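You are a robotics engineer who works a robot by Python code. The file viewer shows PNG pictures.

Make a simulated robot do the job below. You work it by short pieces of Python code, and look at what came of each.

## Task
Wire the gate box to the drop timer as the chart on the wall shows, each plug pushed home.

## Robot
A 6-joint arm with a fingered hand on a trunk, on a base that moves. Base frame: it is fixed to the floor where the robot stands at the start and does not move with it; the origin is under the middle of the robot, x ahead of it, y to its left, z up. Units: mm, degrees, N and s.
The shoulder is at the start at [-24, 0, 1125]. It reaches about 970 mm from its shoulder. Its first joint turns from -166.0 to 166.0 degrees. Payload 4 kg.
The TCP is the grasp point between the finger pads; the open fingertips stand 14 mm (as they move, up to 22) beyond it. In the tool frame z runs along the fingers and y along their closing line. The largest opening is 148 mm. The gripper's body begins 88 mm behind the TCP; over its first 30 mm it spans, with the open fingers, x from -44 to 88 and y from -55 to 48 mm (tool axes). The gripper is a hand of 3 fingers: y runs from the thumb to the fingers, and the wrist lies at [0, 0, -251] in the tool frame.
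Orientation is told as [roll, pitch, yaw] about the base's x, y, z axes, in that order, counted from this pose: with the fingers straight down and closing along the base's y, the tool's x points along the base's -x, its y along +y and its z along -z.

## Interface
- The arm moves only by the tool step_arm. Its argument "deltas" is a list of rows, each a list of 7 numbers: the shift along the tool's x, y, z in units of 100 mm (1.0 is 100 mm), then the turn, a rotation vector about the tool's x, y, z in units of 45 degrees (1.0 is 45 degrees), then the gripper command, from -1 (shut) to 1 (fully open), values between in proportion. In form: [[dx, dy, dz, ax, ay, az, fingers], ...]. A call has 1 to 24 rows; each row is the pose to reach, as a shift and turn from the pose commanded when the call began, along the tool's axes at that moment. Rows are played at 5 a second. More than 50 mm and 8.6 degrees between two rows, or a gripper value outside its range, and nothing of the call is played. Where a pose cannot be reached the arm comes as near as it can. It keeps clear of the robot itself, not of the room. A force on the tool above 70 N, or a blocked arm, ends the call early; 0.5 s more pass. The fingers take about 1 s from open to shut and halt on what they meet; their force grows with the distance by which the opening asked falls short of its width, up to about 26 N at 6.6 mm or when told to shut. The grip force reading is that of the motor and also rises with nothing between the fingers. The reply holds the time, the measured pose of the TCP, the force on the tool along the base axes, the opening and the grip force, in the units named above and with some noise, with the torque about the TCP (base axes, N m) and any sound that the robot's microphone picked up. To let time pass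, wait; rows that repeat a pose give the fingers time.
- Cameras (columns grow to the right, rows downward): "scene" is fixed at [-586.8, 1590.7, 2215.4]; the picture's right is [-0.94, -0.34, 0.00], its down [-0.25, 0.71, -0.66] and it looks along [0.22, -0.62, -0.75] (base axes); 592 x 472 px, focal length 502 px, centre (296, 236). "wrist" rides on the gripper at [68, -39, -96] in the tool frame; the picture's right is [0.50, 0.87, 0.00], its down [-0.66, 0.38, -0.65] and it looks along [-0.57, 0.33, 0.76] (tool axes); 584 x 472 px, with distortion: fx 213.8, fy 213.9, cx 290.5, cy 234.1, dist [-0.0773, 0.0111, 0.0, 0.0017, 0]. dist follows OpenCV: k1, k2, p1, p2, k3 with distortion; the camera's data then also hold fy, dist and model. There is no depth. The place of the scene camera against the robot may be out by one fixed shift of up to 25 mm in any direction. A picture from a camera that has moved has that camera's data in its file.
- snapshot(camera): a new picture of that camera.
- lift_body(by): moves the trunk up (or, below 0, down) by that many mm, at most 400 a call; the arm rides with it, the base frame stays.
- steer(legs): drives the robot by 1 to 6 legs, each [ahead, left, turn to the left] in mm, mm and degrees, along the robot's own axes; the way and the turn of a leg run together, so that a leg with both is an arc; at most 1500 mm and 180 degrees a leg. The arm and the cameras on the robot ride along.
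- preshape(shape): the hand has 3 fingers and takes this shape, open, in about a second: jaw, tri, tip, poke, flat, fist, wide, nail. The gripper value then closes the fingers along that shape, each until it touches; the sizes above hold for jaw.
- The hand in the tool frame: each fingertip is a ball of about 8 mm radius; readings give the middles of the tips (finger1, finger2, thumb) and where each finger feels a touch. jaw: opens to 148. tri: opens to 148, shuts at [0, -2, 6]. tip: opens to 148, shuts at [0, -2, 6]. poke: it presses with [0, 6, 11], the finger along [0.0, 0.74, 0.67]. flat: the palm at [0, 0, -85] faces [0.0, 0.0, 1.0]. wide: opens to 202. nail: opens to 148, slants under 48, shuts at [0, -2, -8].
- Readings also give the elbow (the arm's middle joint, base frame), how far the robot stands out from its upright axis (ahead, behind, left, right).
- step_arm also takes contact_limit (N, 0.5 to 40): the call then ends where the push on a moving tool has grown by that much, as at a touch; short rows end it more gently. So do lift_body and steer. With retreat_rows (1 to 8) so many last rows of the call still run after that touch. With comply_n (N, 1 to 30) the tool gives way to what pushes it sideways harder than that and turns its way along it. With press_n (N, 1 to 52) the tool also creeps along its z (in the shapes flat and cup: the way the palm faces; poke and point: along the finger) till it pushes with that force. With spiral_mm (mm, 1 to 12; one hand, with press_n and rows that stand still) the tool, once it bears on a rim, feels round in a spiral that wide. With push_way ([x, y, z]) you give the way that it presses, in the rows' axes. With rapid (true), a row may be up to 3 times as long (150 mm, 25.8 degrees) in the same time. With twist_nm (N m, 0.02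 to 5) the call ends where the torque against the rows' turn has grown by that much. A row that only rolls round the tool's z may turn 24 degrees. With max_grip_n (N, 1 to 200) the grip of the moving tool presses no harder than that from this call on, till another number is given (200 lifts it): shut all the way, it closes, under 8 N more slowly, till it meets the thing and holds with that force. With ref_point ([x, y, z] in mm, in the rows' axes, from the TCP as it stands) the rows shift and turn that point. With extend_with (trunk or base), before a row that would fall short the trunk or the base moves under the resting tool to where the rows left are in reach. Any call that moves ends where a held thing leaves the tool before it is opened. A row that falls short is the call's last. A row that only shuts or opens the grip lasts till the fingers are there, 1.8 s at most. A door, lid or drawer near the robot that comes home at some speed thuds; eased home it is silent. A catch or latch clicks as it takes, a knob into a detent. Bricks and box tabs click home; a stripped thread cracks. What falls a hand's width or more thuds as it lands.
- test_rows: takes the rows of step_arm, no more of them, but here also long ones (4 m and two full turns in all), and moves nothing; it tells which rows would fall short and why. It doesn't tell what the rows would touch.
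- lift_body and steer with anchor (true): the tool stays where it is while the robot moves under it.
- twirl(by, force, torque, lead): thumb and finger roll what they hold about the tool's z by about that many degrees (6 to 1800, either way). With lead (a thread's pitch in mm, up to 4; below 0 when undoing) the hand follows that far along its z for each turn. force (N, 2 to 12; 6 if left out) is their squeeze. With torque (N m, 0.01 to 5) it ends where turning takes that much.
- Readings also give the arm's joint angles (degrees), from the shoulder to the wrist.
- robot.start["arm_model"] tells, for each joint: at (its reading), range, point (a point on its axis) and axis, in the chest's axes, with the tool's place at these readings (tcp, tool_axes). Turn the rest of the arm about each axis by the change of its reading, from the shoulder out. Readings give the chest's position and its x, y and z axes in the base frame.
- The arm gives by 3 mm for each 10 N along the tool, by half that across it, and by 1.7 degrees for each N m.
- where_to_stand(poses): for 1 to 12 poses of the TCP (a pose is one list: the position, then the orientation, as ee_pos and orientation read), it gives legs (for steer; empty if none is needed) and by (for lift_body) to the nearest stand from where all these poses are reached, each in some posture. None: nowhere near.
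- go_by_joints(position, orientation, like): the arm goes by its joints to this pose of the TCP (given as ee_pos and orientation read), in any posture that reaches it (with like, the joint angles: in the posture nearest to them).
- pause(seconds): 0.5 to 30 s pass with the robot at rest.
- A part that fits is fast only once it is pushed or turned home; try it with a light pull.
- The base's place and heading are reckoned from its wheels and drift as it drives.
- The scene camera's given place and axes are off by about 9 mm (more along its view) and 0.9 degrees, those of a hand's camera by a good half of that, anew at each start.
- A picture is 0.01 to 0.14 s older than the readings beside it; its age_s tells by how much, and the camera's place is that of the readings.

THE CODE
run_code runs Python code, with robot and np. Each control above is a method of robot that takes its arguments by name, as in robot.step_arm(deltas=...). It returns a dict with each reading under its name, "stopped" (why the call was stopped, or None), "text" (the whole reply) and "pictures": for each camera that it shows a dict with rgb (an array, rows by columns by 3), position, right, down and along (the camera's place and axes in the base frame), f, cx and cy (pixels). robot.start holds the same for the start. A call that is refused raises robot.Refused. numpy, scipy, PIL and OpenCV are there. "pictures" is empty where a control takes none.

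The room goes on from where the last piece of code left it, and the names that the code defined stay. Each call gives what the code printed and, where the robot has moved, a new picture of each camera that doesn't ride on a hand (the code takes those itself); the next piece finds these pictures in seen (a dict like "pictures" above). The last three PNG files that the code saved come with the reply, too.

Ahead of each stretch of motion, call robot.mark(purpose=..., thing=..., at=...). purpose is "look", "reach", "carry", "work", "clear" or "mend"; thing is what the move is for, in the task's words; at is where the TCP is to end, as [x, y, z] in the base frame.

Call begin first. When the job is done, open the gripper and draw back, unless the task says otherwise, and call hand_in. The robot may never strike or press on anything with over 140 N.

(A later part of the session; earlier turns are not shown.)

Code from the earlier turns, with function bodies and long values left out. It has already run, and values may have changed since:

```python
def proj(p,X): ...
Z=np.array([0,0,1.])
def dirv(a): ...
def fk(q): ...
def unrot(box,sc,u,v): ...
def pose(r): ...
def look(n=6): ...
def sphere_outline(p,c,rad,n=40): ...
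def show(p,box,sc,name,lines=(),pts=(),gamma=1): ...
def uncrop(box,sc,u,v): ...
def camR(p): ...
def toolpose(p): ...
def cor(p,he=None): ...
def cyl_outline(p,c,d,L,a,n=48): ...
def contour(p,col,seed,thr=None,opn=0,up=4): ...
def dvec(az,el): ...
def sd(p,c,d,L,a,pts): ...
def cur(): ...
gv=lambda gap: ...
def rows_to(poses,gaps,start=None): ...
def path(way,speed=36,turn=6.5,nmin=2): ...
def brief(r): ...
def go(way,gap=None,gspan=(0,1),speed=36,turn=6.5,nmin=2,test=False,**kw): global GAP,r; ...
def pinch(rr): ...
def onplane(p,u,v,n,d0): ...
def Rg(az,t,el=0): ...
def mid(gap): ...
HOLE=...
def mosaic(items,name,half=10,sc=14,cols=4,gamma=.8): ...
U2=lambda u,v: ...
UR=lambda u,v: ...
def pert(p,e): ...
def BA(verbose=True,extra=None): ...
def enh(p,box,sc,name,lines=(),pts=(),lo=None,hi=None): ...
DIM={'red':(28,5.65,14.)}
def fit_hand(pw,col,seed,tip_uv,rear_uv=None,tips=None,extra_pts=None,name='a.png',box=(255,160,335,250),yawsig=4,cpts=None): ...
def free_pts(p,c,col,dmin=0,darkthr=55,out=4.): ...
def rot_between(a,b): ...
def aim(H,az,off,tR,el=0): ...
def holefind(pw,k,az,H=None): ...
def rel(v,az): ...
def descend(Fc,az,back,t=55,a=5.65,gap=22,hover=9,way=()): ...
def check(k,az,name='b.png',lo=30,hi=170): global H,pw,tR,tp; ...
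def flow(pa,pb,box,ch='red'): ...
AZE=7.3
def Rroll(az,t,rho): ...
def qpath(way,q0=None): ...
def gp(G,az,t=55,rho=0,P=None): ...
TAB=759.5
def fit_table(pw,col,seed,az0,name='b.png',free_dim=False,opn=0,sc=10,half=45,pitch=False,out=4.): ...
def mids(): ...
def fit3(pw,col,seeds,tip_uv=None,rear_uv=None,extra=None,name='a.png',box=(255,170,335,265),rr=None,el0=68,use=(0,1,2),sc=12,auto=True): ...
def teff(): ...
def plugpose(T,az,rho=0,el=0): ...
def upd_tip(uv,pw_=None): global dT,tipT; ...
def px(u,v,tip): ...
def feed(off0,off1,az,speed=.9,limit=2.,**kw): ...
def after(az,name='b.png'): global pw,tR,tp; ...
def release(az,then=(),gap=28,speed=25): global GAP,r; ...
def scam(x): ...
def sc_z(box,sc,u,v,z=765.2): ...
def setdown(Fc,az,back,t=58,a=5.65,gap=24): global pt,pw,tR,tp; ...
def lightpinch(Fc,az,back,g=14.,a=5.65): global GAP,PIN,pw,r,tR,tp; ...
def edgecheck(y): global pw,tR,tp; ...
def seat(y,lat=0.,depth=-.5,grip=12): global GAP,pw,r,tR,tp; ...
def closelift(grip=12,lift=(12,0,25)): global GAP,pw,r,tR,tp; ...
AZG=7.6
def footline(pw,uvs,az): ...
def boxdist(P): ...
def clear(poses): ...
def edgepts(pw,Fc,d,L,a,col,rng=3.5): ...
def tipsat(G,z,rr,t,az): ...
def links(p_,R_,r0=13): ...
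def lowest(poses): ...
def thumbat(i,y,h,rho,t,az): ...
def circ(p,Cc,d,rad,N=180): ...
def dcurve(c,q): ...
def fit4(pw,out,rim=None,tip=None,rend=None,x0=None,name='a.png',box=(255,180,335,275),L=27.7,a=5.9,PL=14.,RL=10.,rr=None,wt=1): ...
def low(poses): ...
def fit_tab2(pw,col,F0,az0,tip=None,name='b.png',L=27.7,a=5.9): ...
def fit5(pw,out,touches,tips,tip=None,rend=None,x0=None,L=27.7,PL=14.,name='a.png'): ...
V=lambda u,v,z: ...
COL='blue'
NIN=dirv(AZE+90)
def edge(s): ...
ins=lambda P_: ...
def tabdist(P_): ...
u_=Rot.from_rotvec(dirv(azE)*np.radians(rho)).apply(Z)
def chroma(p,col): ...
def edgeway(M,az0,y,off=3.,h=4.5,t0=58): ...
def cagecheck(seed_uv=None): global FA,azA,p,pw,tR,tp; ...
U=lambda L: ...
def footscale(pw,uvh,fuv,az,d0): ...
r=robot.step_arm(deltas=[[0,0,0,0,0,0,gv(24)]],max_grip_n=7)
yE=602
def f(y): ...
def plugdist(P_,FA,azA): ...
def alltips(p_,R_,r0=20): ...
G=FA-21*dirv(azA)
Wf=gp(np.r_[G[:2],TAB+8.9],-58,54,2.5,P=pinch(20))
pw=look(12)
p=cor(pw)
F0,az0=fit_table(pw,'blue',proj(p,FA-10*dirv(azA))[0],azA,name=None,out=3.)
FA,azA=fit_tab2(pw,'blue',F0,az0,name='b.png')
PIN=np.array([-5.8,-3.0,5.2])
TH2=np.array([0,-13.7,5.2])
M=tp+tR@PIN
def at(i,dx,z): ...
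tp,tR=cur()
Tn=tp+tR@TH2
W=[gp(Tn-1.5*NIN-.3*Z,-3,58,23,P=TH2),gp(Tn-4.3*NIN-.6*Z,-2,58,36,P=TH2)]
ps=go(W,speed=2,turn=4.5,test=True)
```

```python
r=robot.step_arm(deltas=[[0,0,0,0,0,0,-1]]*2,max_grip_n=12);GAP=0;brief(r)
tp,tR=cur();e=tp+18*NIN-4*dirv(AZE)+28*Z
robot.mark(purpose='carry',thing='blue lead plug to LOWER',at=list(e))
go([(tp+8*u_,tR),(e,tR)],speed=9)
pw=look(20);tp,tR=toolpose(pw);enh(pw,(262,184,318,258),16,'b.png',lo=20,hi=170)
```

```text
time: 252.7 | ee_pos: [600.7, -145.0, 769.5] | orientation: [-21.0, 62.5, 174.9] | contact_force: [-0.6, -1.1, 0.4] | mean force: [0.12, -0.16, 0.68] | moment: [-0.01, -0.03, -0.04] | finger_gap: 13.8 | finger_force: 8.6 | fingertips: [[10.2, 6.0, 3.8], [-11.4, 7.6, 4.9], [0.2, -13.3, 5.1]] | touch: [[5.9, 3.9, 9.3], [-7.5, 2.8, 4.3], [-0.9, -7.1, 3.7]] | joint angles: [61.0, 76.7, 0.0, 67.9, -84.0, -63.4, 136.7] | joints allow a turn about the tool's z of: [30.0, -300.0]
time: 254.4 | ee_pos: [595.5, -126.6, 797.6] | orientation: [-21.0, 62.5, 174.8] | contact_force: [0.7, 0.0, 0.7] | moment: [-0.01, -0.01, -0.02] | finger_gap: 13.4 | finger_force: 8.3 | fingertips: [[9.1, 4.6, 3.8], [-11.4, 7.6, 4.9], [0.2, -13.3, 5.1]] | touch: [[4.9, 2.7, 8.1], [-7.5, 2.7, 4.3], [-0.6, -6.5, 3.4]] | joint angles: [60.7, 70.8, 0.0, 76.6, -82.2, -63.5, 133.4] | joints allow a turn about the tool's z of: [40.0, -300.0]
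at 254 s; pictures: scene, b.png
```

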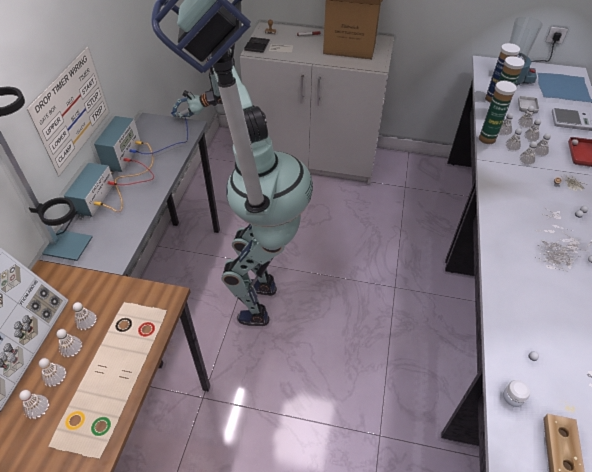

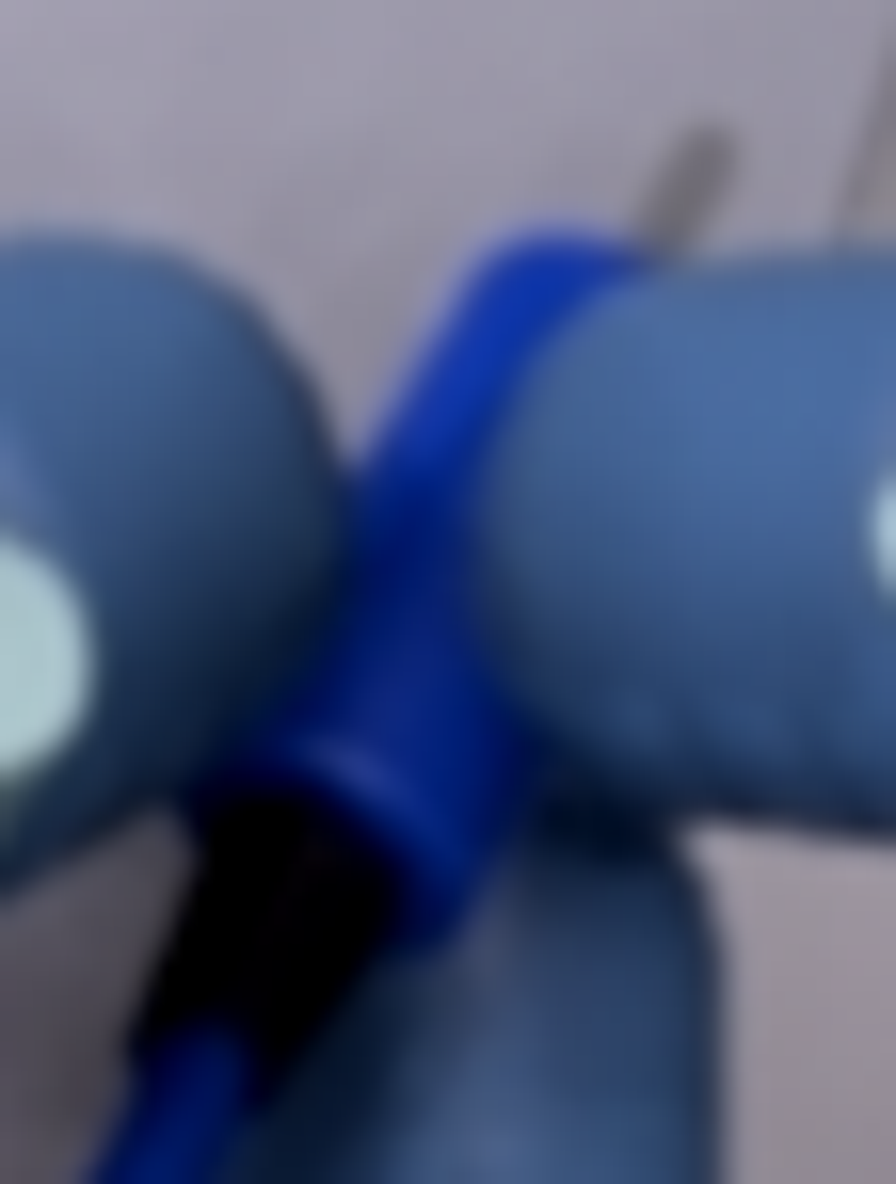

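```python
bx=(262,184);U=lambda L:np.array([uncrop(bx,16,*q) for q in L])
out=U([(355,465),(400,380),(450,295),(490,243),(540,222),(590,227),(635,245),(540,790),(505,855),(475,915),(445,950),(405,957),(172,805),(185,840)])
tipT,dT=fit5(pw,out,r['touch'],r['fingertips'],U([(715,138)])[0],U([(195,1075)])[0]);print(tipT,dT,teff())
n,l=dirv(AZG),dirv(AZG+90);H=np.array(HOLE['LOWER'],float)
W=[plugpose([600,-30,835],-2,20),plugpose([575,150,880],4,3),plugpose([560,340,885],AZG,0),plugpose(H-52*n-14*l+42*Z,AZG,0),plugpose(H-30*n+9*Z,AZG,0),plugpose(H-10*n+2*Z,AZG,0)]
ps=go(W,speed=36,turn=6.5,test=True);low(ps[::2]+ps[-1:]);print([boxdist(p_+R_@tipT).round()[0] for p_,R_ in ps])
```

```text
x [ 5.4   3.44 24.28  0.43  0.26  6.32  5.98  0.16] sig [0.33 0.24 0.43 0.02 0.01 0.41 0.33 0.15] res [-0.1  0.5  0.4 -0.1  0.4  0.1 -0.4  0.4  0.   0.  -0.1 -0.5 -0.1 -0.1 -0.4 -0.8  0.9 -0.8  0.4  0.2 -0.1  0.8  0.2 -0.7  0.5  0.2  0.4]
[10.77  6.65 36.81] [0.38 0.23 0.89] 63.48531999462297
22 every row is in reach
fingertips at the last pose, as now bent (base frame): [[574.0, 456.0, 812.0], [569.0, 444.0, 797.0], [566.0, 466.0, 797.0]]
[ 628. -111.  797.] links 13.0 box 37.0 wrist [ 373. -179.  913.] cam [ 529. -102.  911.]
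[608. -59. 823.] links 41.0 box 65.0 wrist [ 346. -103.  936.] cam [504. -30. 930.]
[595.  -2. 844.] links 65.0 box 80.0 wrist [331. -33. 955.] cam [488.  40. 944.]
[585.  59. 864.] links 87.0 box 96.0 wrist [322.  30. 977.] cam [477. 107. 958.]
[578. 121. 877.] links 103.0 box 108.0 wrist [316.  94. 993.] cam [467. 174. 967.]
[571. 184. 882.] links 109.0 box 112.0 wrist [310. 156. 998.] cam [459. 239. 968.]
[565. 249. 884.] links 112.0 box 113.0 wrist [ 304.  217. 1001.] cam [451. 303. 969.]
[561. 312. 885.] links 113.0 box 114.0 wrist [ 300.  278. 1002.] cam [446. 365. 969.]
[560. 375. 879.] links 107.0 box 108.0 wrist [300. 339. 996.] cam [445. 428. 962.]
[563. 433. 847.] links 76.0 box 76.0 wrist [302. 397. 964.] cam [448. 485. 930.]
[589. 459. 804.] links 32.0 box 33.0 wrist [328. 423. 921.] cam [474. 512. 887.]
[604. 460. 799.] links 28.0 box 29.0 wrist [343. 424. 916.] cam [488. 513. 882.]
[np.float64(211.0), np.float64(188.0), np.float64(165.0), np.float64(143.0), np.float64(120.0), np.float64(100.0), np.float64(86.0), np.float64(81.0), np.float64(81.0), np.float64(80.0), np.float64(79.0), np.float64(78.0), np.float64(77.0), np.float64(76.0), np.float64(79.0), np.float64(76.0), np.float64(69.0), np.float64(61.0), np.float64(55.0), np.float64(47.0), np.float64(26.0), np.float64(11.0)]
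at 254 s; pictures: scene, a.png
```

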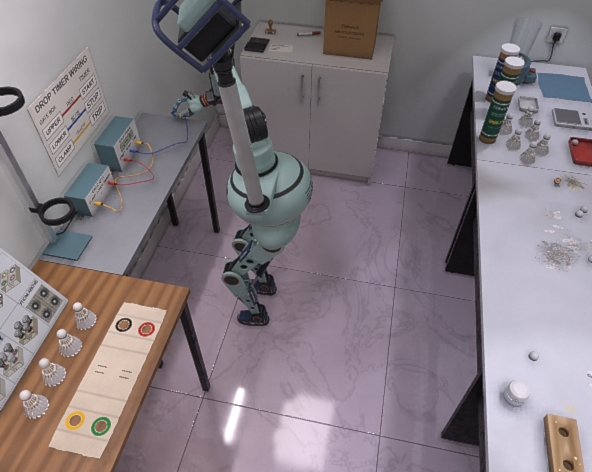

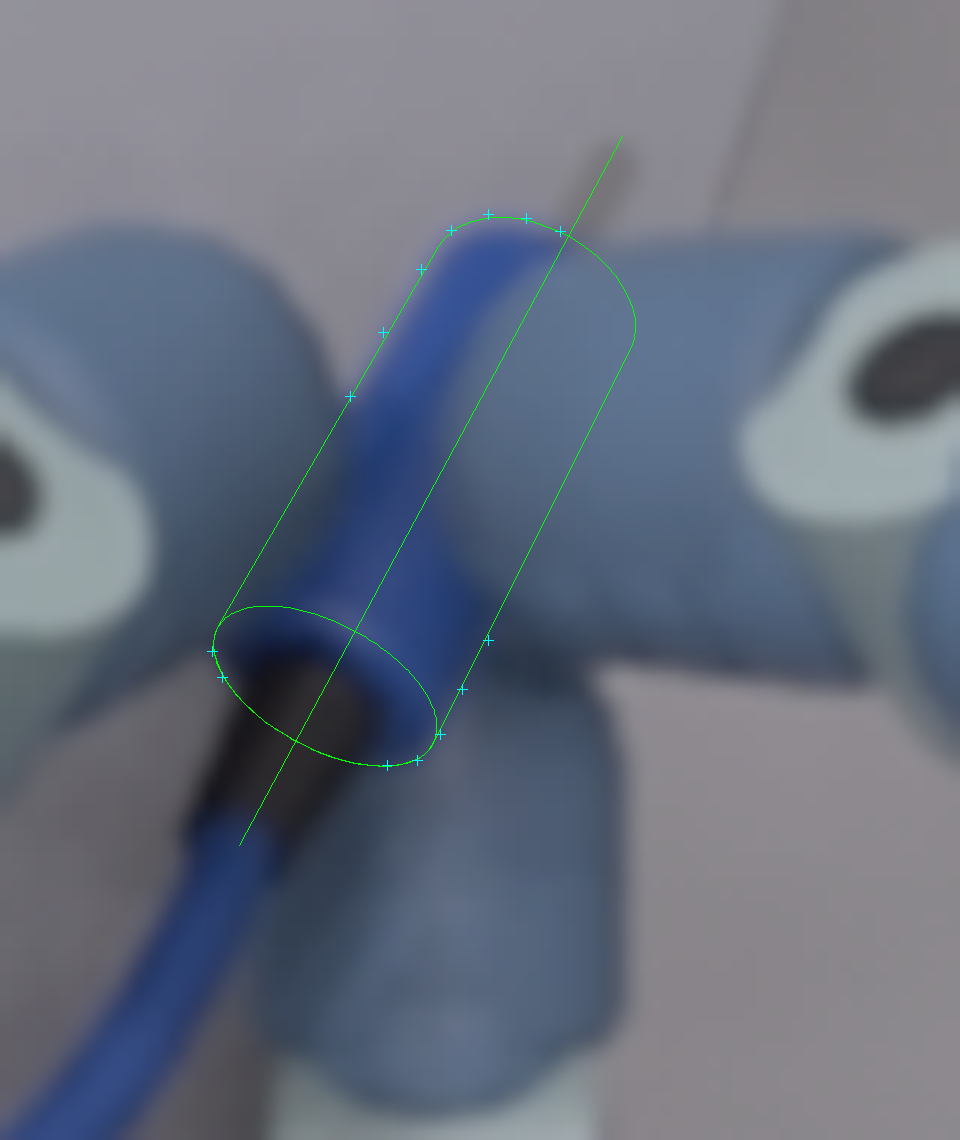

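```python
W=[plugpose([602,-30,832],-2,20),plugpose([580,150,868],4,3),plugpose([566,340,872],AZG,0),plugpose(H-48*n-14*l+40*Z,AZG,0),plugpose(H-30*n+9*Z,AZG,0),plugpose(H-11*n+2*Z,AZG,0)]
ps=go(W,speed=33,turn=6.5,test=True)
robot.mark(purpose='carry',thing='blue lead plug to LOWER',at=list(W[-1][0]))
go(W,speed=33,turn=6.5)
check('LOWER',AZG,lo=30,hi=170)
enh(pw,(262,178,318,258),14,'a.png',lo=20,hi=170);show(pw,(0,0,584,472),2,'c.png',gamma=.8)
```

```text
23 every row is in reach
fingertips at the last pose, as now bent (base frame): [[573.0, 456.0, 813.0], [568.0, 443.0, 797.0], [565.0, 466.0, 797.0]]
time: 259.3 | ee_pos: [565.3, 454.5, 804.8] | orientation: [45.1, 50.8, -119.8] | contact_force: [0.1, 0.0, 0.5] | moment: [-0.01, 0.03, 0.02] | finger_gap: 12.4 | finger_force: 8.6 | fingertips: [[9.1, 4.6, 3.8], [-10.9, 7.6, 5.1], [0.3, -12.3, 4.9]] | touch: [[3.9, 2.2, 6.0], [-7.1, 3.6, 3.9], [-0.9, -7.2, 4.6]] | joint angles: [-17.6, 55.3, 0.0, 124.8, 19.1, -71.3, 60.4] | joints allow a turn about the tool's z of: [110.0, -230.0]
hole [613.44 463.08 798.97] [310.01 180.58] tip-hole [-10.26  -1.19   0.46] tip px [306.4  190.92]
at 268 s; pictures: scene, b.png, a.png, c.png
```

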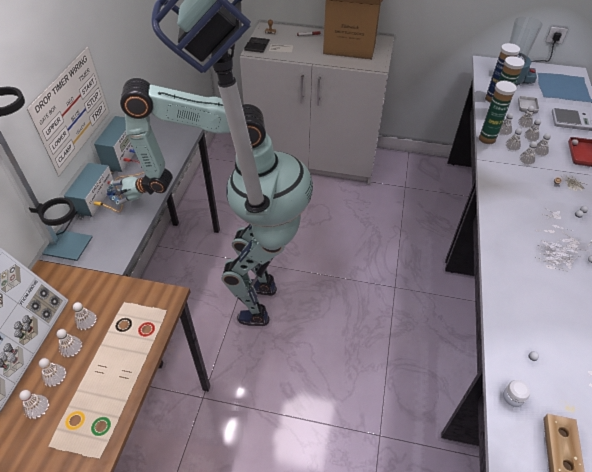

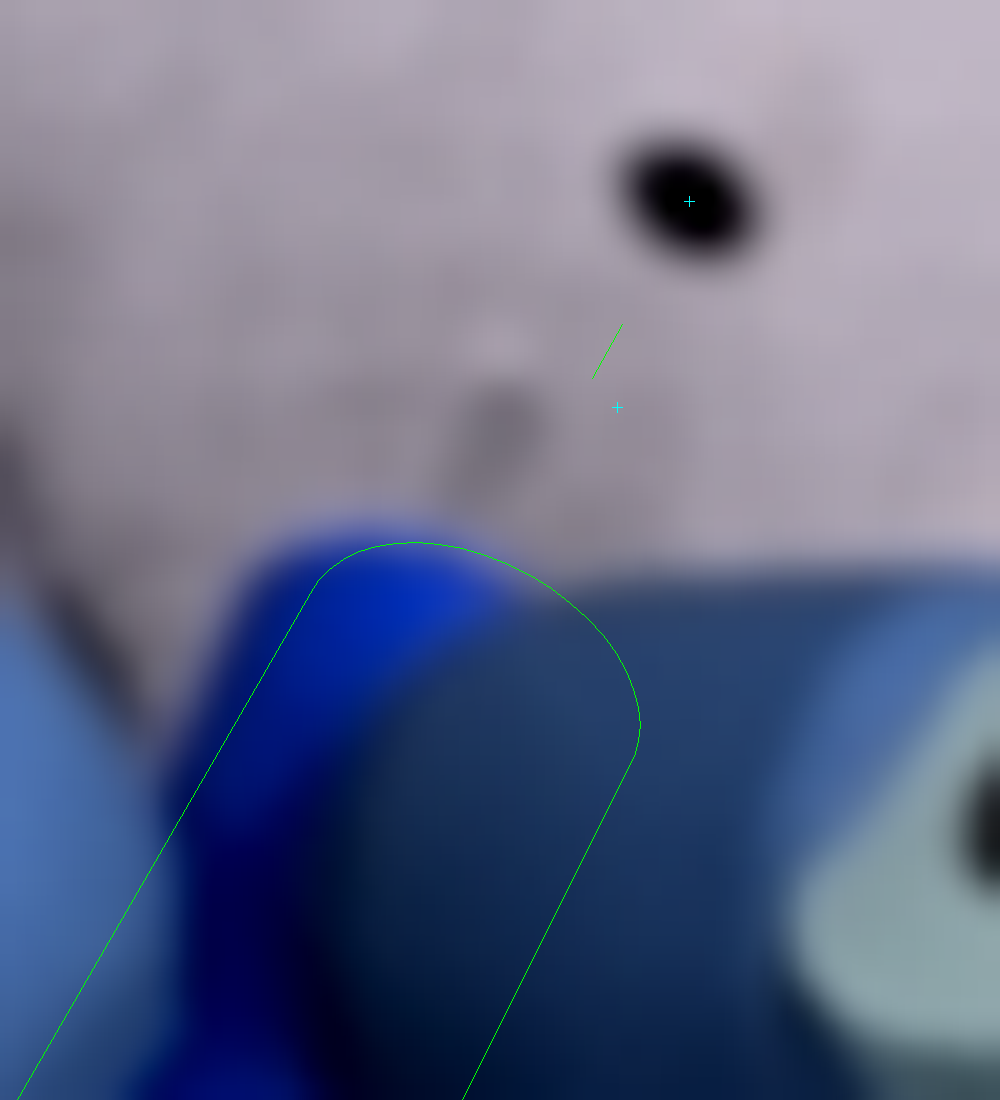

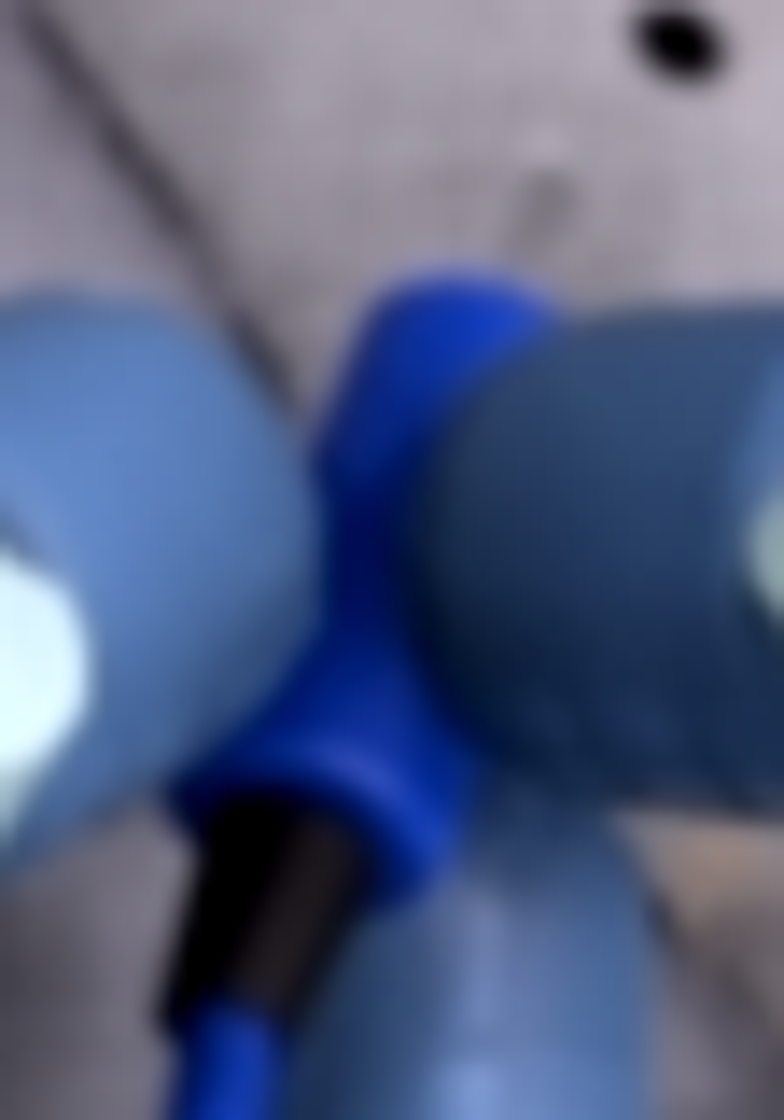

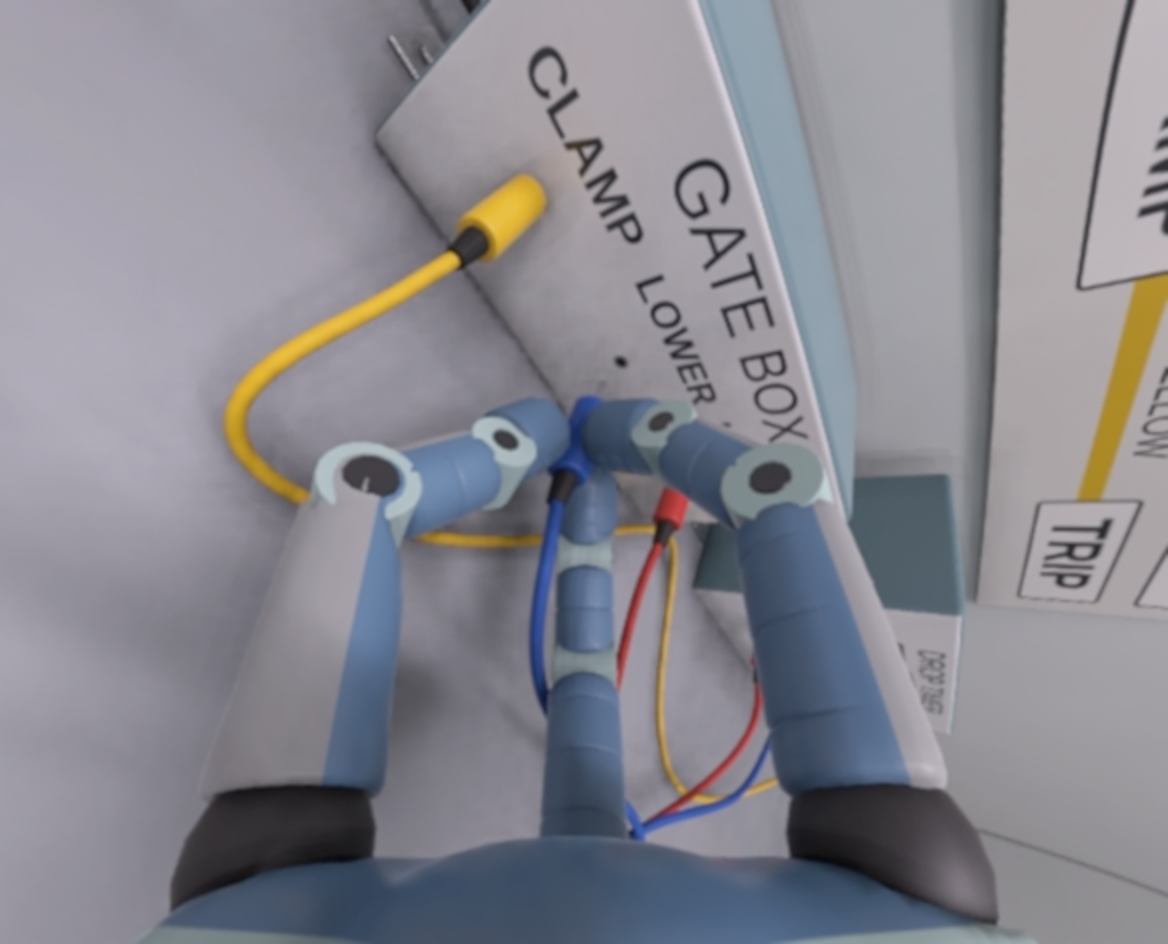

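```python
pw=look(14);tp,tR=toolpose(pw);p=cor(pw);H,uvh=holefind(pw,'LOWER',AZG)
bx=(262,178);U=lambda L:np.array([uncrop(bx,14,*q) for q in L])
out=U([(310,445),(337,378),(366,315),(400,278),(450,263),(505,272),(550,298),(478,780),(455,835),(435,880),(410,908),(378,917),(167,790),(178,825)])
tipT,dT=fit5(pw,out,r['touch'],r['fingertips'],U([(558,188)])[0],U([(222,1030)])[0]);print(tipT,dT,tR@dT,n)
footscale(pw,uvh,np.array([(400,175),(485,295),(515,335),(545,378)])/2,AZG,H@n)
```

```text
x [ 4.73  1.77 25.21  0.36  0.15  6.07  6.18  0.18] sig [0.34 0.24 0.46 0.02 0.01 0.42 0.33 0.15] res [ 0.   0.3 -0.   0.1  0.7  0.5 -0.5  0.6 -0.1 -0.8  0.   0.1 -0.2 -0.3 -0.  -1.1  0.6 -0.9  0.8  0.2 -0.8  0.4  0.5 -0.1  0.2  0.6  0.4]
[ 9.42  3.75 38.25] [0.34 0.14 0.93] [ 0.98  0.18 -0.09] [0.99 0.13 0.  ]
-3 [610.2 464.4 801.1] height [36.32 36.35 35.96 36.62] [-7.18 -1.07 -4.66]
-1.5 [611.8 463.7 800. ] height [36.8  36.84 36.44 37.11] [-8.68 -0.2  -3.58]
0 [613.4 463.1 799. ] height [37.29 37.32 36.92 37.6 ] [-10.18   0.67  -2.51]
1.5 [615.  462.4 797.9] height [37.77 37.81 37.4  38.09] [-11.68   1.54  -1.44]
3 [616.6 461.7 796.8] height [38.26 38.29 37.88 38.58] [-13.18   2.41  -0.37]
at 279 s; pictures: a.png
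```

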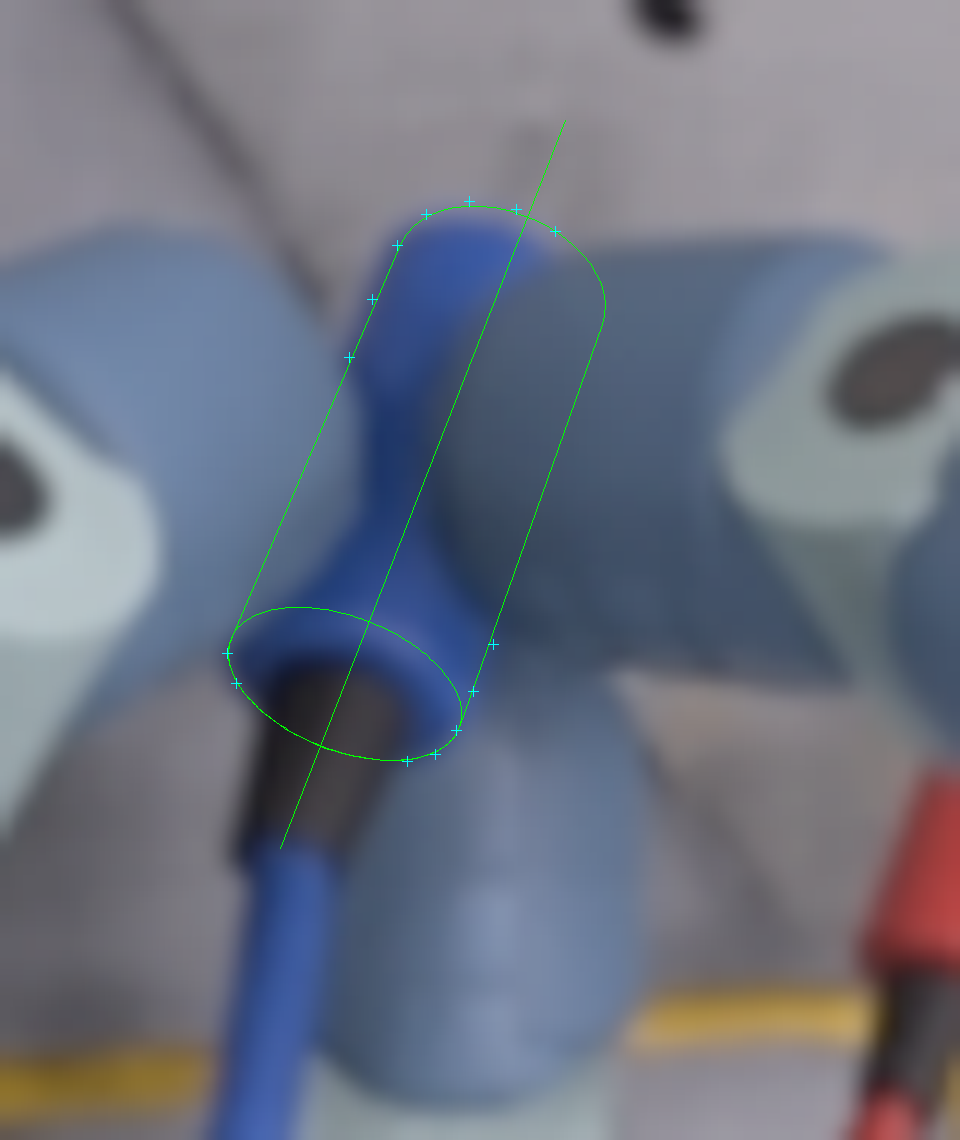

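```python
import inspect
print(COL,n,l,tipT,dT,uvh,H,GAP)
print(cur())
```

```text
blue [0.99 0.13 0.  ] [-0.13  0.99  0.  ] [ 9.42  3.75 38.25] [0.34 0.14 0.93] [310.04 180.57] [613.44 463.07 798.96] 0
(array([565.04, 455.66, 804.46]), array([[ 0.31,  0.34,  0.89],
       [ 0.55, -0.83,  0.12],
       [ 0.78,  0.45, -0.44]]))
at 283 s; pictures: none, as the robot has not moved
```

```python
H=onplane(p,*uvh,n,H@n+.7); HOLE['LOWER']=H.copy()
tp,tR=cur()
w=aim(H,AZG,3.5,tR)
robot.mark(purpose='work',thing='blue plug into LOWER',at=[float(x) for x in w[0]+17*n])
go([w],speed=3.5,nmin=3,contact_limit=3)
check('LOWER',AZG,lo=50,hi=160)
show(pw,(0,0,584,472),2,'a.png',gamma=.8)
```

```text
time: 288.8 | ee_pos: [570.9, 456.7, 804.6] | orientation: [52.4, 54.0, -116.6] | contact_force: [0.3, 0.6, 0.1] | moment: [-0.01, 0.02, 0.03] | finger_gap: 12.3 | finger_force: 8.8 | fingertips: [[8.0, 3.1, 3.8], [-10.9, 7.6, 5.1], [0.3, -12.3, 4.9]] | touch: [[3.1, 1.6, 6.1], [-6.3, 4.5, 4.0], [-1.0, -6.6, 5.0]] | joint angles: [-19.2, 59.2, 0.0, 122.2, 23.1, -77.8, 61.1] | joints allow a turn about the tool's z of: [110.0, -230.0]
hole [614.29 462.02 796.28] [303.44 186.28] tip-hole [-5.25  1.17  0.81] tip px [301.69 189.55]
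at 297 s; pictures: scene, b.png, a.png
```

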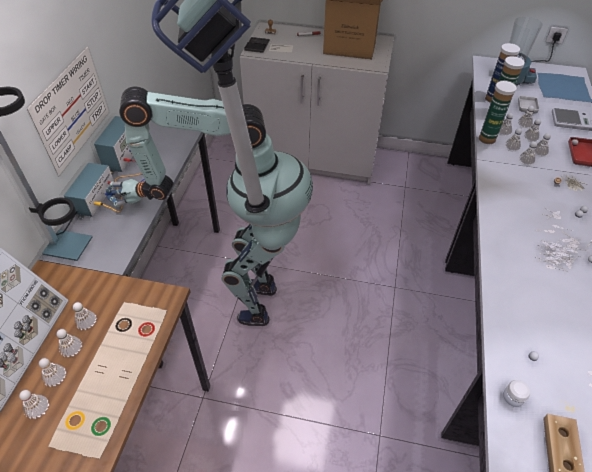

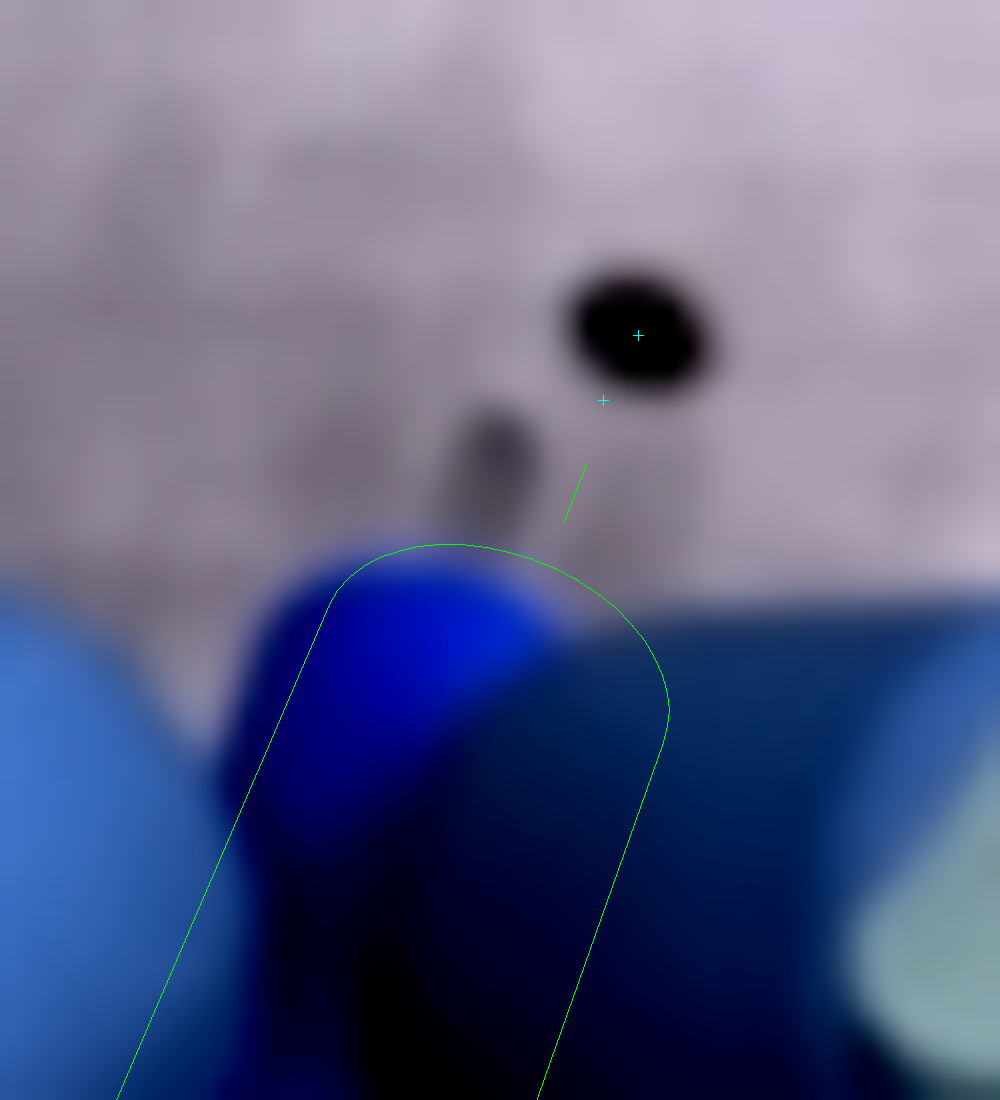

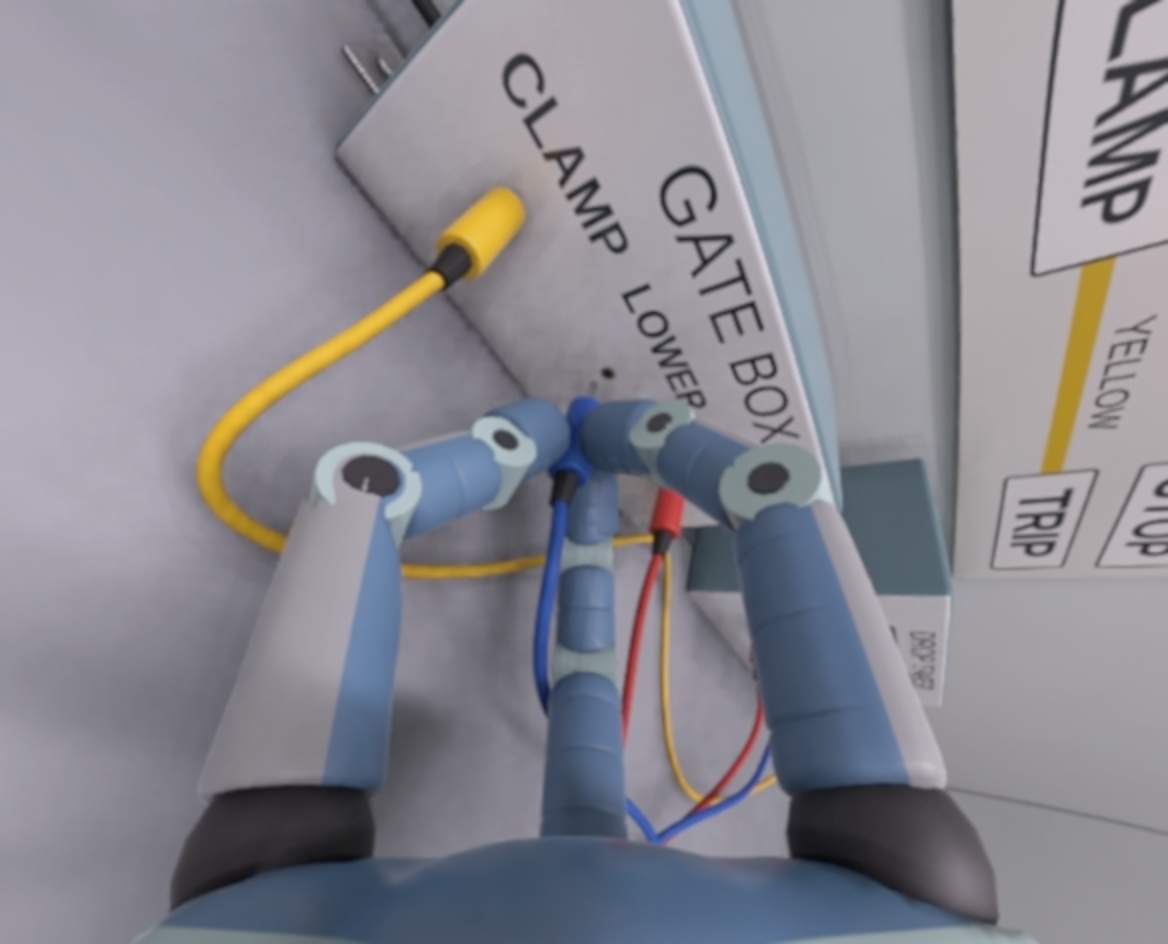

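```python
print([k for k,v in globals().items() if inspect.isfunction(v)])
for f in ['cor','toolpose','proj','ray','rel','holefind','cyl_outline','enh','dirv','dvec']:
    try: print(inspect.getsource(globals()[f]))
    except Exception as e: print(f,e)
print(DIM,HOLE)
print(p.get('tips'),pw['tips'])
enh(p,(270,170,330,260),12,'a.png',lo=15,hi=175)
enh(pw,(270,170,330,260),12,'b.png',lo=15,hi=175)
```

```text
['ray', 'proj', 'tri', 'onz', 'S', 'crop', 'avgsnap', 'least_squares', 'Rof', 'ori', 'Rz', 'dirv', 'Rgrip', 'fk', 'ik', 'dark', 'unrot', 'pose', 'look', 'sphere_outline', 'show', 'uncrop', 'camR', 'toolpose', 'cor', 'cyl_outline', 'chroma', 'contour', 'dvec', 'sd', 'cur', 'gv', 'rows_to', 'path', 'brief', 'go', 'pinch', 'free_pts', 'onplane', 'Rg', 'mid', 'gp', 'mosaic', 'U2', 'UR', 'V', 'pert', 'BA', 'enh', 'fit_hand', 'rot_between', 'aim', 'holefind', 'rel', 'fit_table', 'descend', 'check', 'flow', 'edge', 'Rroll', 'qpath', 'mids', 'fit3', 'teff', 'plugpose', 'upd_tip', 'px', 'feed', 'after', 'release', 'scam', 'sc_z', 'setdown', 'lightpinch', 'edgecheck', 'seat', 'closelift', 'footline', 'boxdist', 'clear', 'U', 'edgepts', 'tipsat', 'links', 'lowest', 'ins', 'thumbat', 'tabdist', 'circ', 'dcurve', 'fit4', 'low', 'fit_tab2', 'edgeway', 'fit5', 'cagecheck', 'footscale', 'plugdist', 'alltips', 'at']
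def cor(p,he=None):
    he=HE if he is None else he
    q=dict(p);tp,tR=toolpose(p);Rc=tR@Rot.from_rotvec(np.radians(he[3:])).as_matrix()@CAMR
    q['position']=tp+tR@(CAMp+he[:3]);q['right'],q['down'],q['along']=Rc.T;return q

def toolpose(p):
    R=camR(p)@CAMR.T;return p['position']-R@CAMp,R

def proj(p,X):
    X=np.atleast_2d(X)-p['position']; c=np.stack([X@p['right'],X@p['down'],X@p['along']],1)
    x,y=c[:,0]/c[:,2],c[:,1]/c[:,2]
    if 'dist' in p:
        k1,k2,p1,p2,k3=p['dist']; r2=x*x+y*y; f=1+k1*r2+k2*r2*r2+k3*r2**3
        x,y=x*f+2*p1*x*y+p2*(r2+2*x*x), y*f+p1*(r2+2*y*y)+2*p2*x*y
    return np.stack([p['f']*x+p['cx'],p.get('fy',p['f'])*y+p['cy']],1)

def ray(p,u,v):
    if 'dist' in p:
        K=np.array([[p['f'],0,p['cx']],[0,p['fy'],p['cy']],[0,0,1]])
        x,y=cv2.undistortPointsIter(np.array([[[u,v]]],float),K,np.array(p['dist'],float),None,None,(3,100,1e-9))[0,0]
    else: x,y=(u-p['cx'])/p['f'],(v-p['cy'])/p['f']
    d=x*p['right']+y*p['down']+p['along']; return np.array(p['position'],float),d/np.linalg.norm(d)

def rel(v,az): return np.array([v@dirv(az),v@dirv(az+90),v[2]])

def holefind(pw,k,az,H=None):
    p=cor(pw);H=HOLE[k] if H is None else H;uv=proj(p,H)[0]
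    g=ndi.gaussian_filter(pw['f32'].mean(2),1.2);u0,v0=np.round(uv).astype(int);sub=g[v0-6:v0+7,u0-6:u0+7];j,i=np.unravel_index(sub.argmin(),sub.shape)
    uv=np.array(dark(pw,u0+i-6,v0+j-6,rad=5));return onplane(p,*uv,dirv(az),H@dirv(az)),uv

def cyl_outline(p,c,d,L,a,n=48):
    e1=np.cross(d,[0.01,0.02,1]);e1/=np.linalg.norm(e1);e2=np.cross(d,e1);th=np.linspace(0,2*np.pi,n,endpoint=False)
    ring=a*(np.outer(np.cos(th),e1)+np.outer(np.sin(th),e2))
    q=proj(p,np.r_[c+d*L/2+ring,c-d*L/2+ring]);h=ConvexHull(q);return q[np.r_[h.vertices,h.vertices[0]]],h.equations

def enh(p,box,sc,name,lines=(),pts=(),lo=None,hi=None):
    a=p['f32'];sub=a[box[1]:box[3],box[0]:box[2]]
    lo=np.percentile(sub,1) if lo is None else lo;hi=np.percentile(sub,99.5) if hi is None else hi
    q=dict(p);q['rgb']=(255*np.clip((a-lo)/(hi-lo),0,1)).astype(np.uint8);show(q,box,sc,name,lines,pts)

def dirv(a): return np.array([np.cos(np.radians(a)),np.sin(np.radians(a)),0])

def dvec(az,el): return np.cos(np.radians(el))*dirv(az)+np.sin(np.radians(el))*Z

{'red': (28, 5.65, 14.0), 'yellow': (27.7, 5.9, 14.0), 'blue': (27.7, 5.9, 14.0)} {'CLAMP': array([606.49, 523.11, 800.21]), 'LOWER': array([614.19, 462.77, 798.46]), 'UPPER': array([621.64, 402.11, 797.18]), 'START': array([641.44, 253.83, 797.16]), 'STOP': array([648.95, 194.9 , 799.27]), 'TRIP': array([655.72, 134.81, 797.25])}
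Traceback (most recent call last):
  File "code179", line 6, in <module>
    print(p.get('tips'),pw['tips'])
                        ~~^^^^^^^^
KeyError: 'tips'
at 297 s; pictures: none, as the robot has not moved
```

```python
enh(p,(270,170,330,260),12,'a.png',lo=15,hi=175)
enh(pw,(270,170,330,260),12,'b.png',lo=15,hi=175)
print(r['fingertips'],r['touch'])
```

```text
[[8.0, 3.1, 3.8], [-10.9, 7.6, 5.1], [0.3, -12.3, 4.9]] [[3.1, 1.6, 6.1], [-6.3, 4.5, 4.0], [-1.0, -6.6, 5.0]]
at 297 s; pictures: a.png, b.png
```

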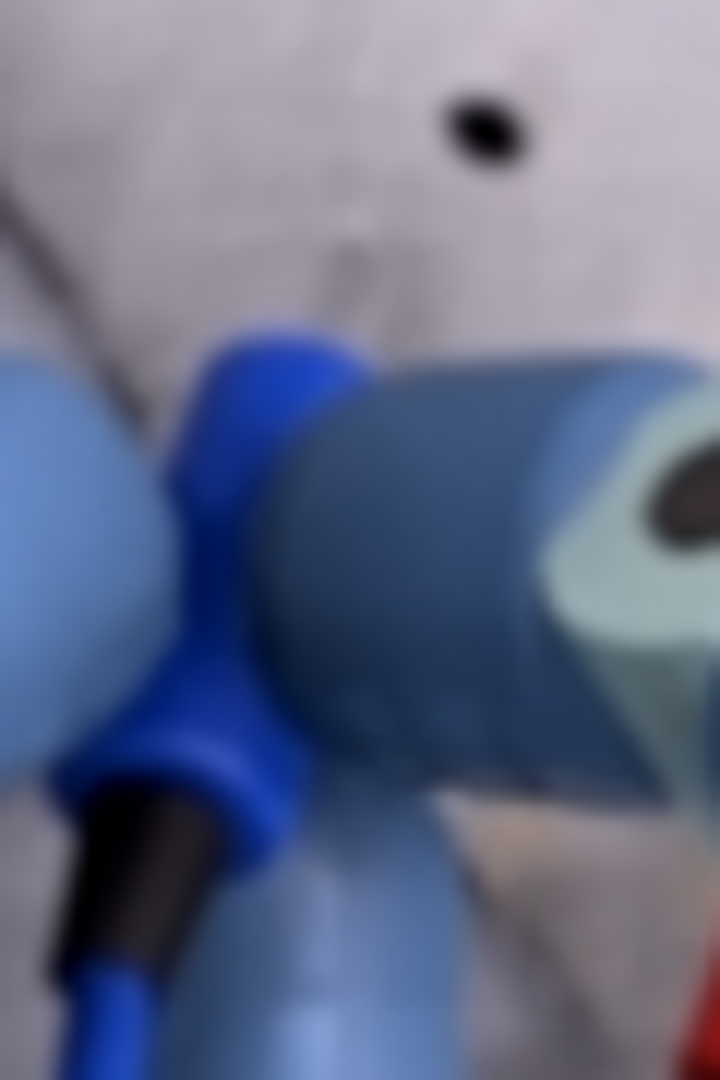

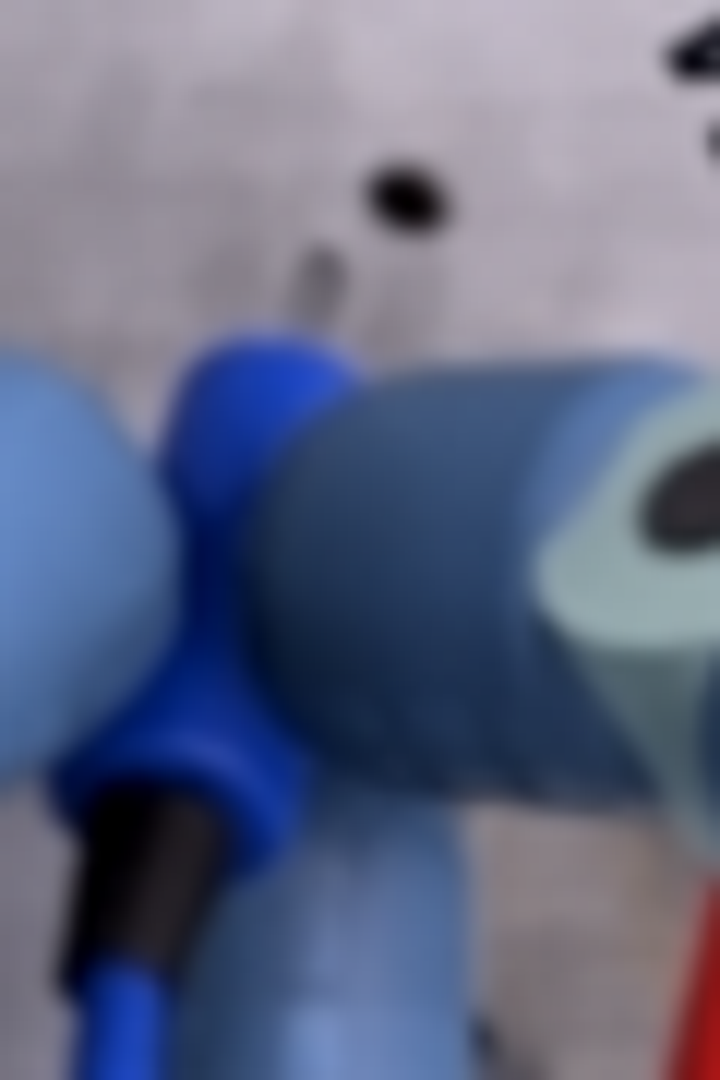

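```python
pw0=pw
pw=look(6);tp,tR=toolpose(pw)
s=robot.snapshot(camera='wrist');print(s['text'])
enh(pw,(275,178,315,213),26,'a.png',lo=40,hi=165)
enh(pw,(265,180,315,265),12,'b.png',lo=5,hi=150)
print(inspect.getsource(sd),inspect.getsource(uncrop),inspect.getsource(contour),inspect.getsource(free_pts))
```

```text
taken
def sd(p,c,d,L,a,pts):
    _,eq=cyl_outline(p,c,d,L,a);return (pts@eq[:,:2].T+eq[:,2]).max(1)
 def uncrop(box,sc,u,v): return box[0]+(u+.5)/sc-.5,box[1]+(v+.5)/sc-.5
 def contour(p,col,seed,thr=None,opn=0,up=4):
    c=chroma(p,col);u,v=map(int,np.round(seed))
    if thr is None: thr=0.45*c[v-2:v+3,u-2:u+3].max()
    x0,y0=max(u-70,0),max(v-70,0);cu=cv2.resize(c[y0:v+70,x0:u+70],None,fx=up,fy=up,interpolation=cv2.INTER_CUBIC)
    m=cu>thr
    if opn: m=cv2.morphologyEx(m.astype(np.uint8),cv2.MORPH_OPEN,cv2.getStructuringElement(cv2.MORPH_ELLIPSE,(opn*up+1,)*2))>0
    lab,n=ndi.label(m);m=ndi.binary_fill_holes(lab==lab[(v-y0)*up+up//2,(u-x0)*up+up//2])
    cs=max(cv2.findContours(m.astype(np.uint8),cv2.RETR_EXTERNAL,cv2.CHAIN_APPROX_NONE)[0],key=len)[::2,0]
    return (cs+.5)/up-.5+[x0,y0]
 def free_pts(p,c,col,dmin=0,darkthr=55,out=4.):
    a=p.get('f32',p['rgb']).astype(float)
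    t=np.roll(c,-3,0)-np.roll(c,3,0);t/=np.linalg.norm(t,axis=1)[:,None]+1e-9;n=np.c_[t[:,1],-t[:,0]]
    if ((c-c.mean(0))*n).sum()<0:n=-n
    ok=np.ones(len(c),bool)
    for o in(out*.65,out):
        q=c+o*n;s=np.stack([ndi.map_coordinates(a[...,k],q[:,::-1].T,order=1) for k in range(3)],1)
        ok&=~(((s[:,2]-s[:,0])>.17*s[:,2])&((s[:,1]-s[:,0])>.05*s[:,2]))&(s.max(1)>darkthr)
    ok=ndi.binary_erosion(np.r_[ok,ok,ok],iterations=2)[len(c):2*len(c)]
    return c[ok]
at 305 s; pictures: a.png, b.png
```

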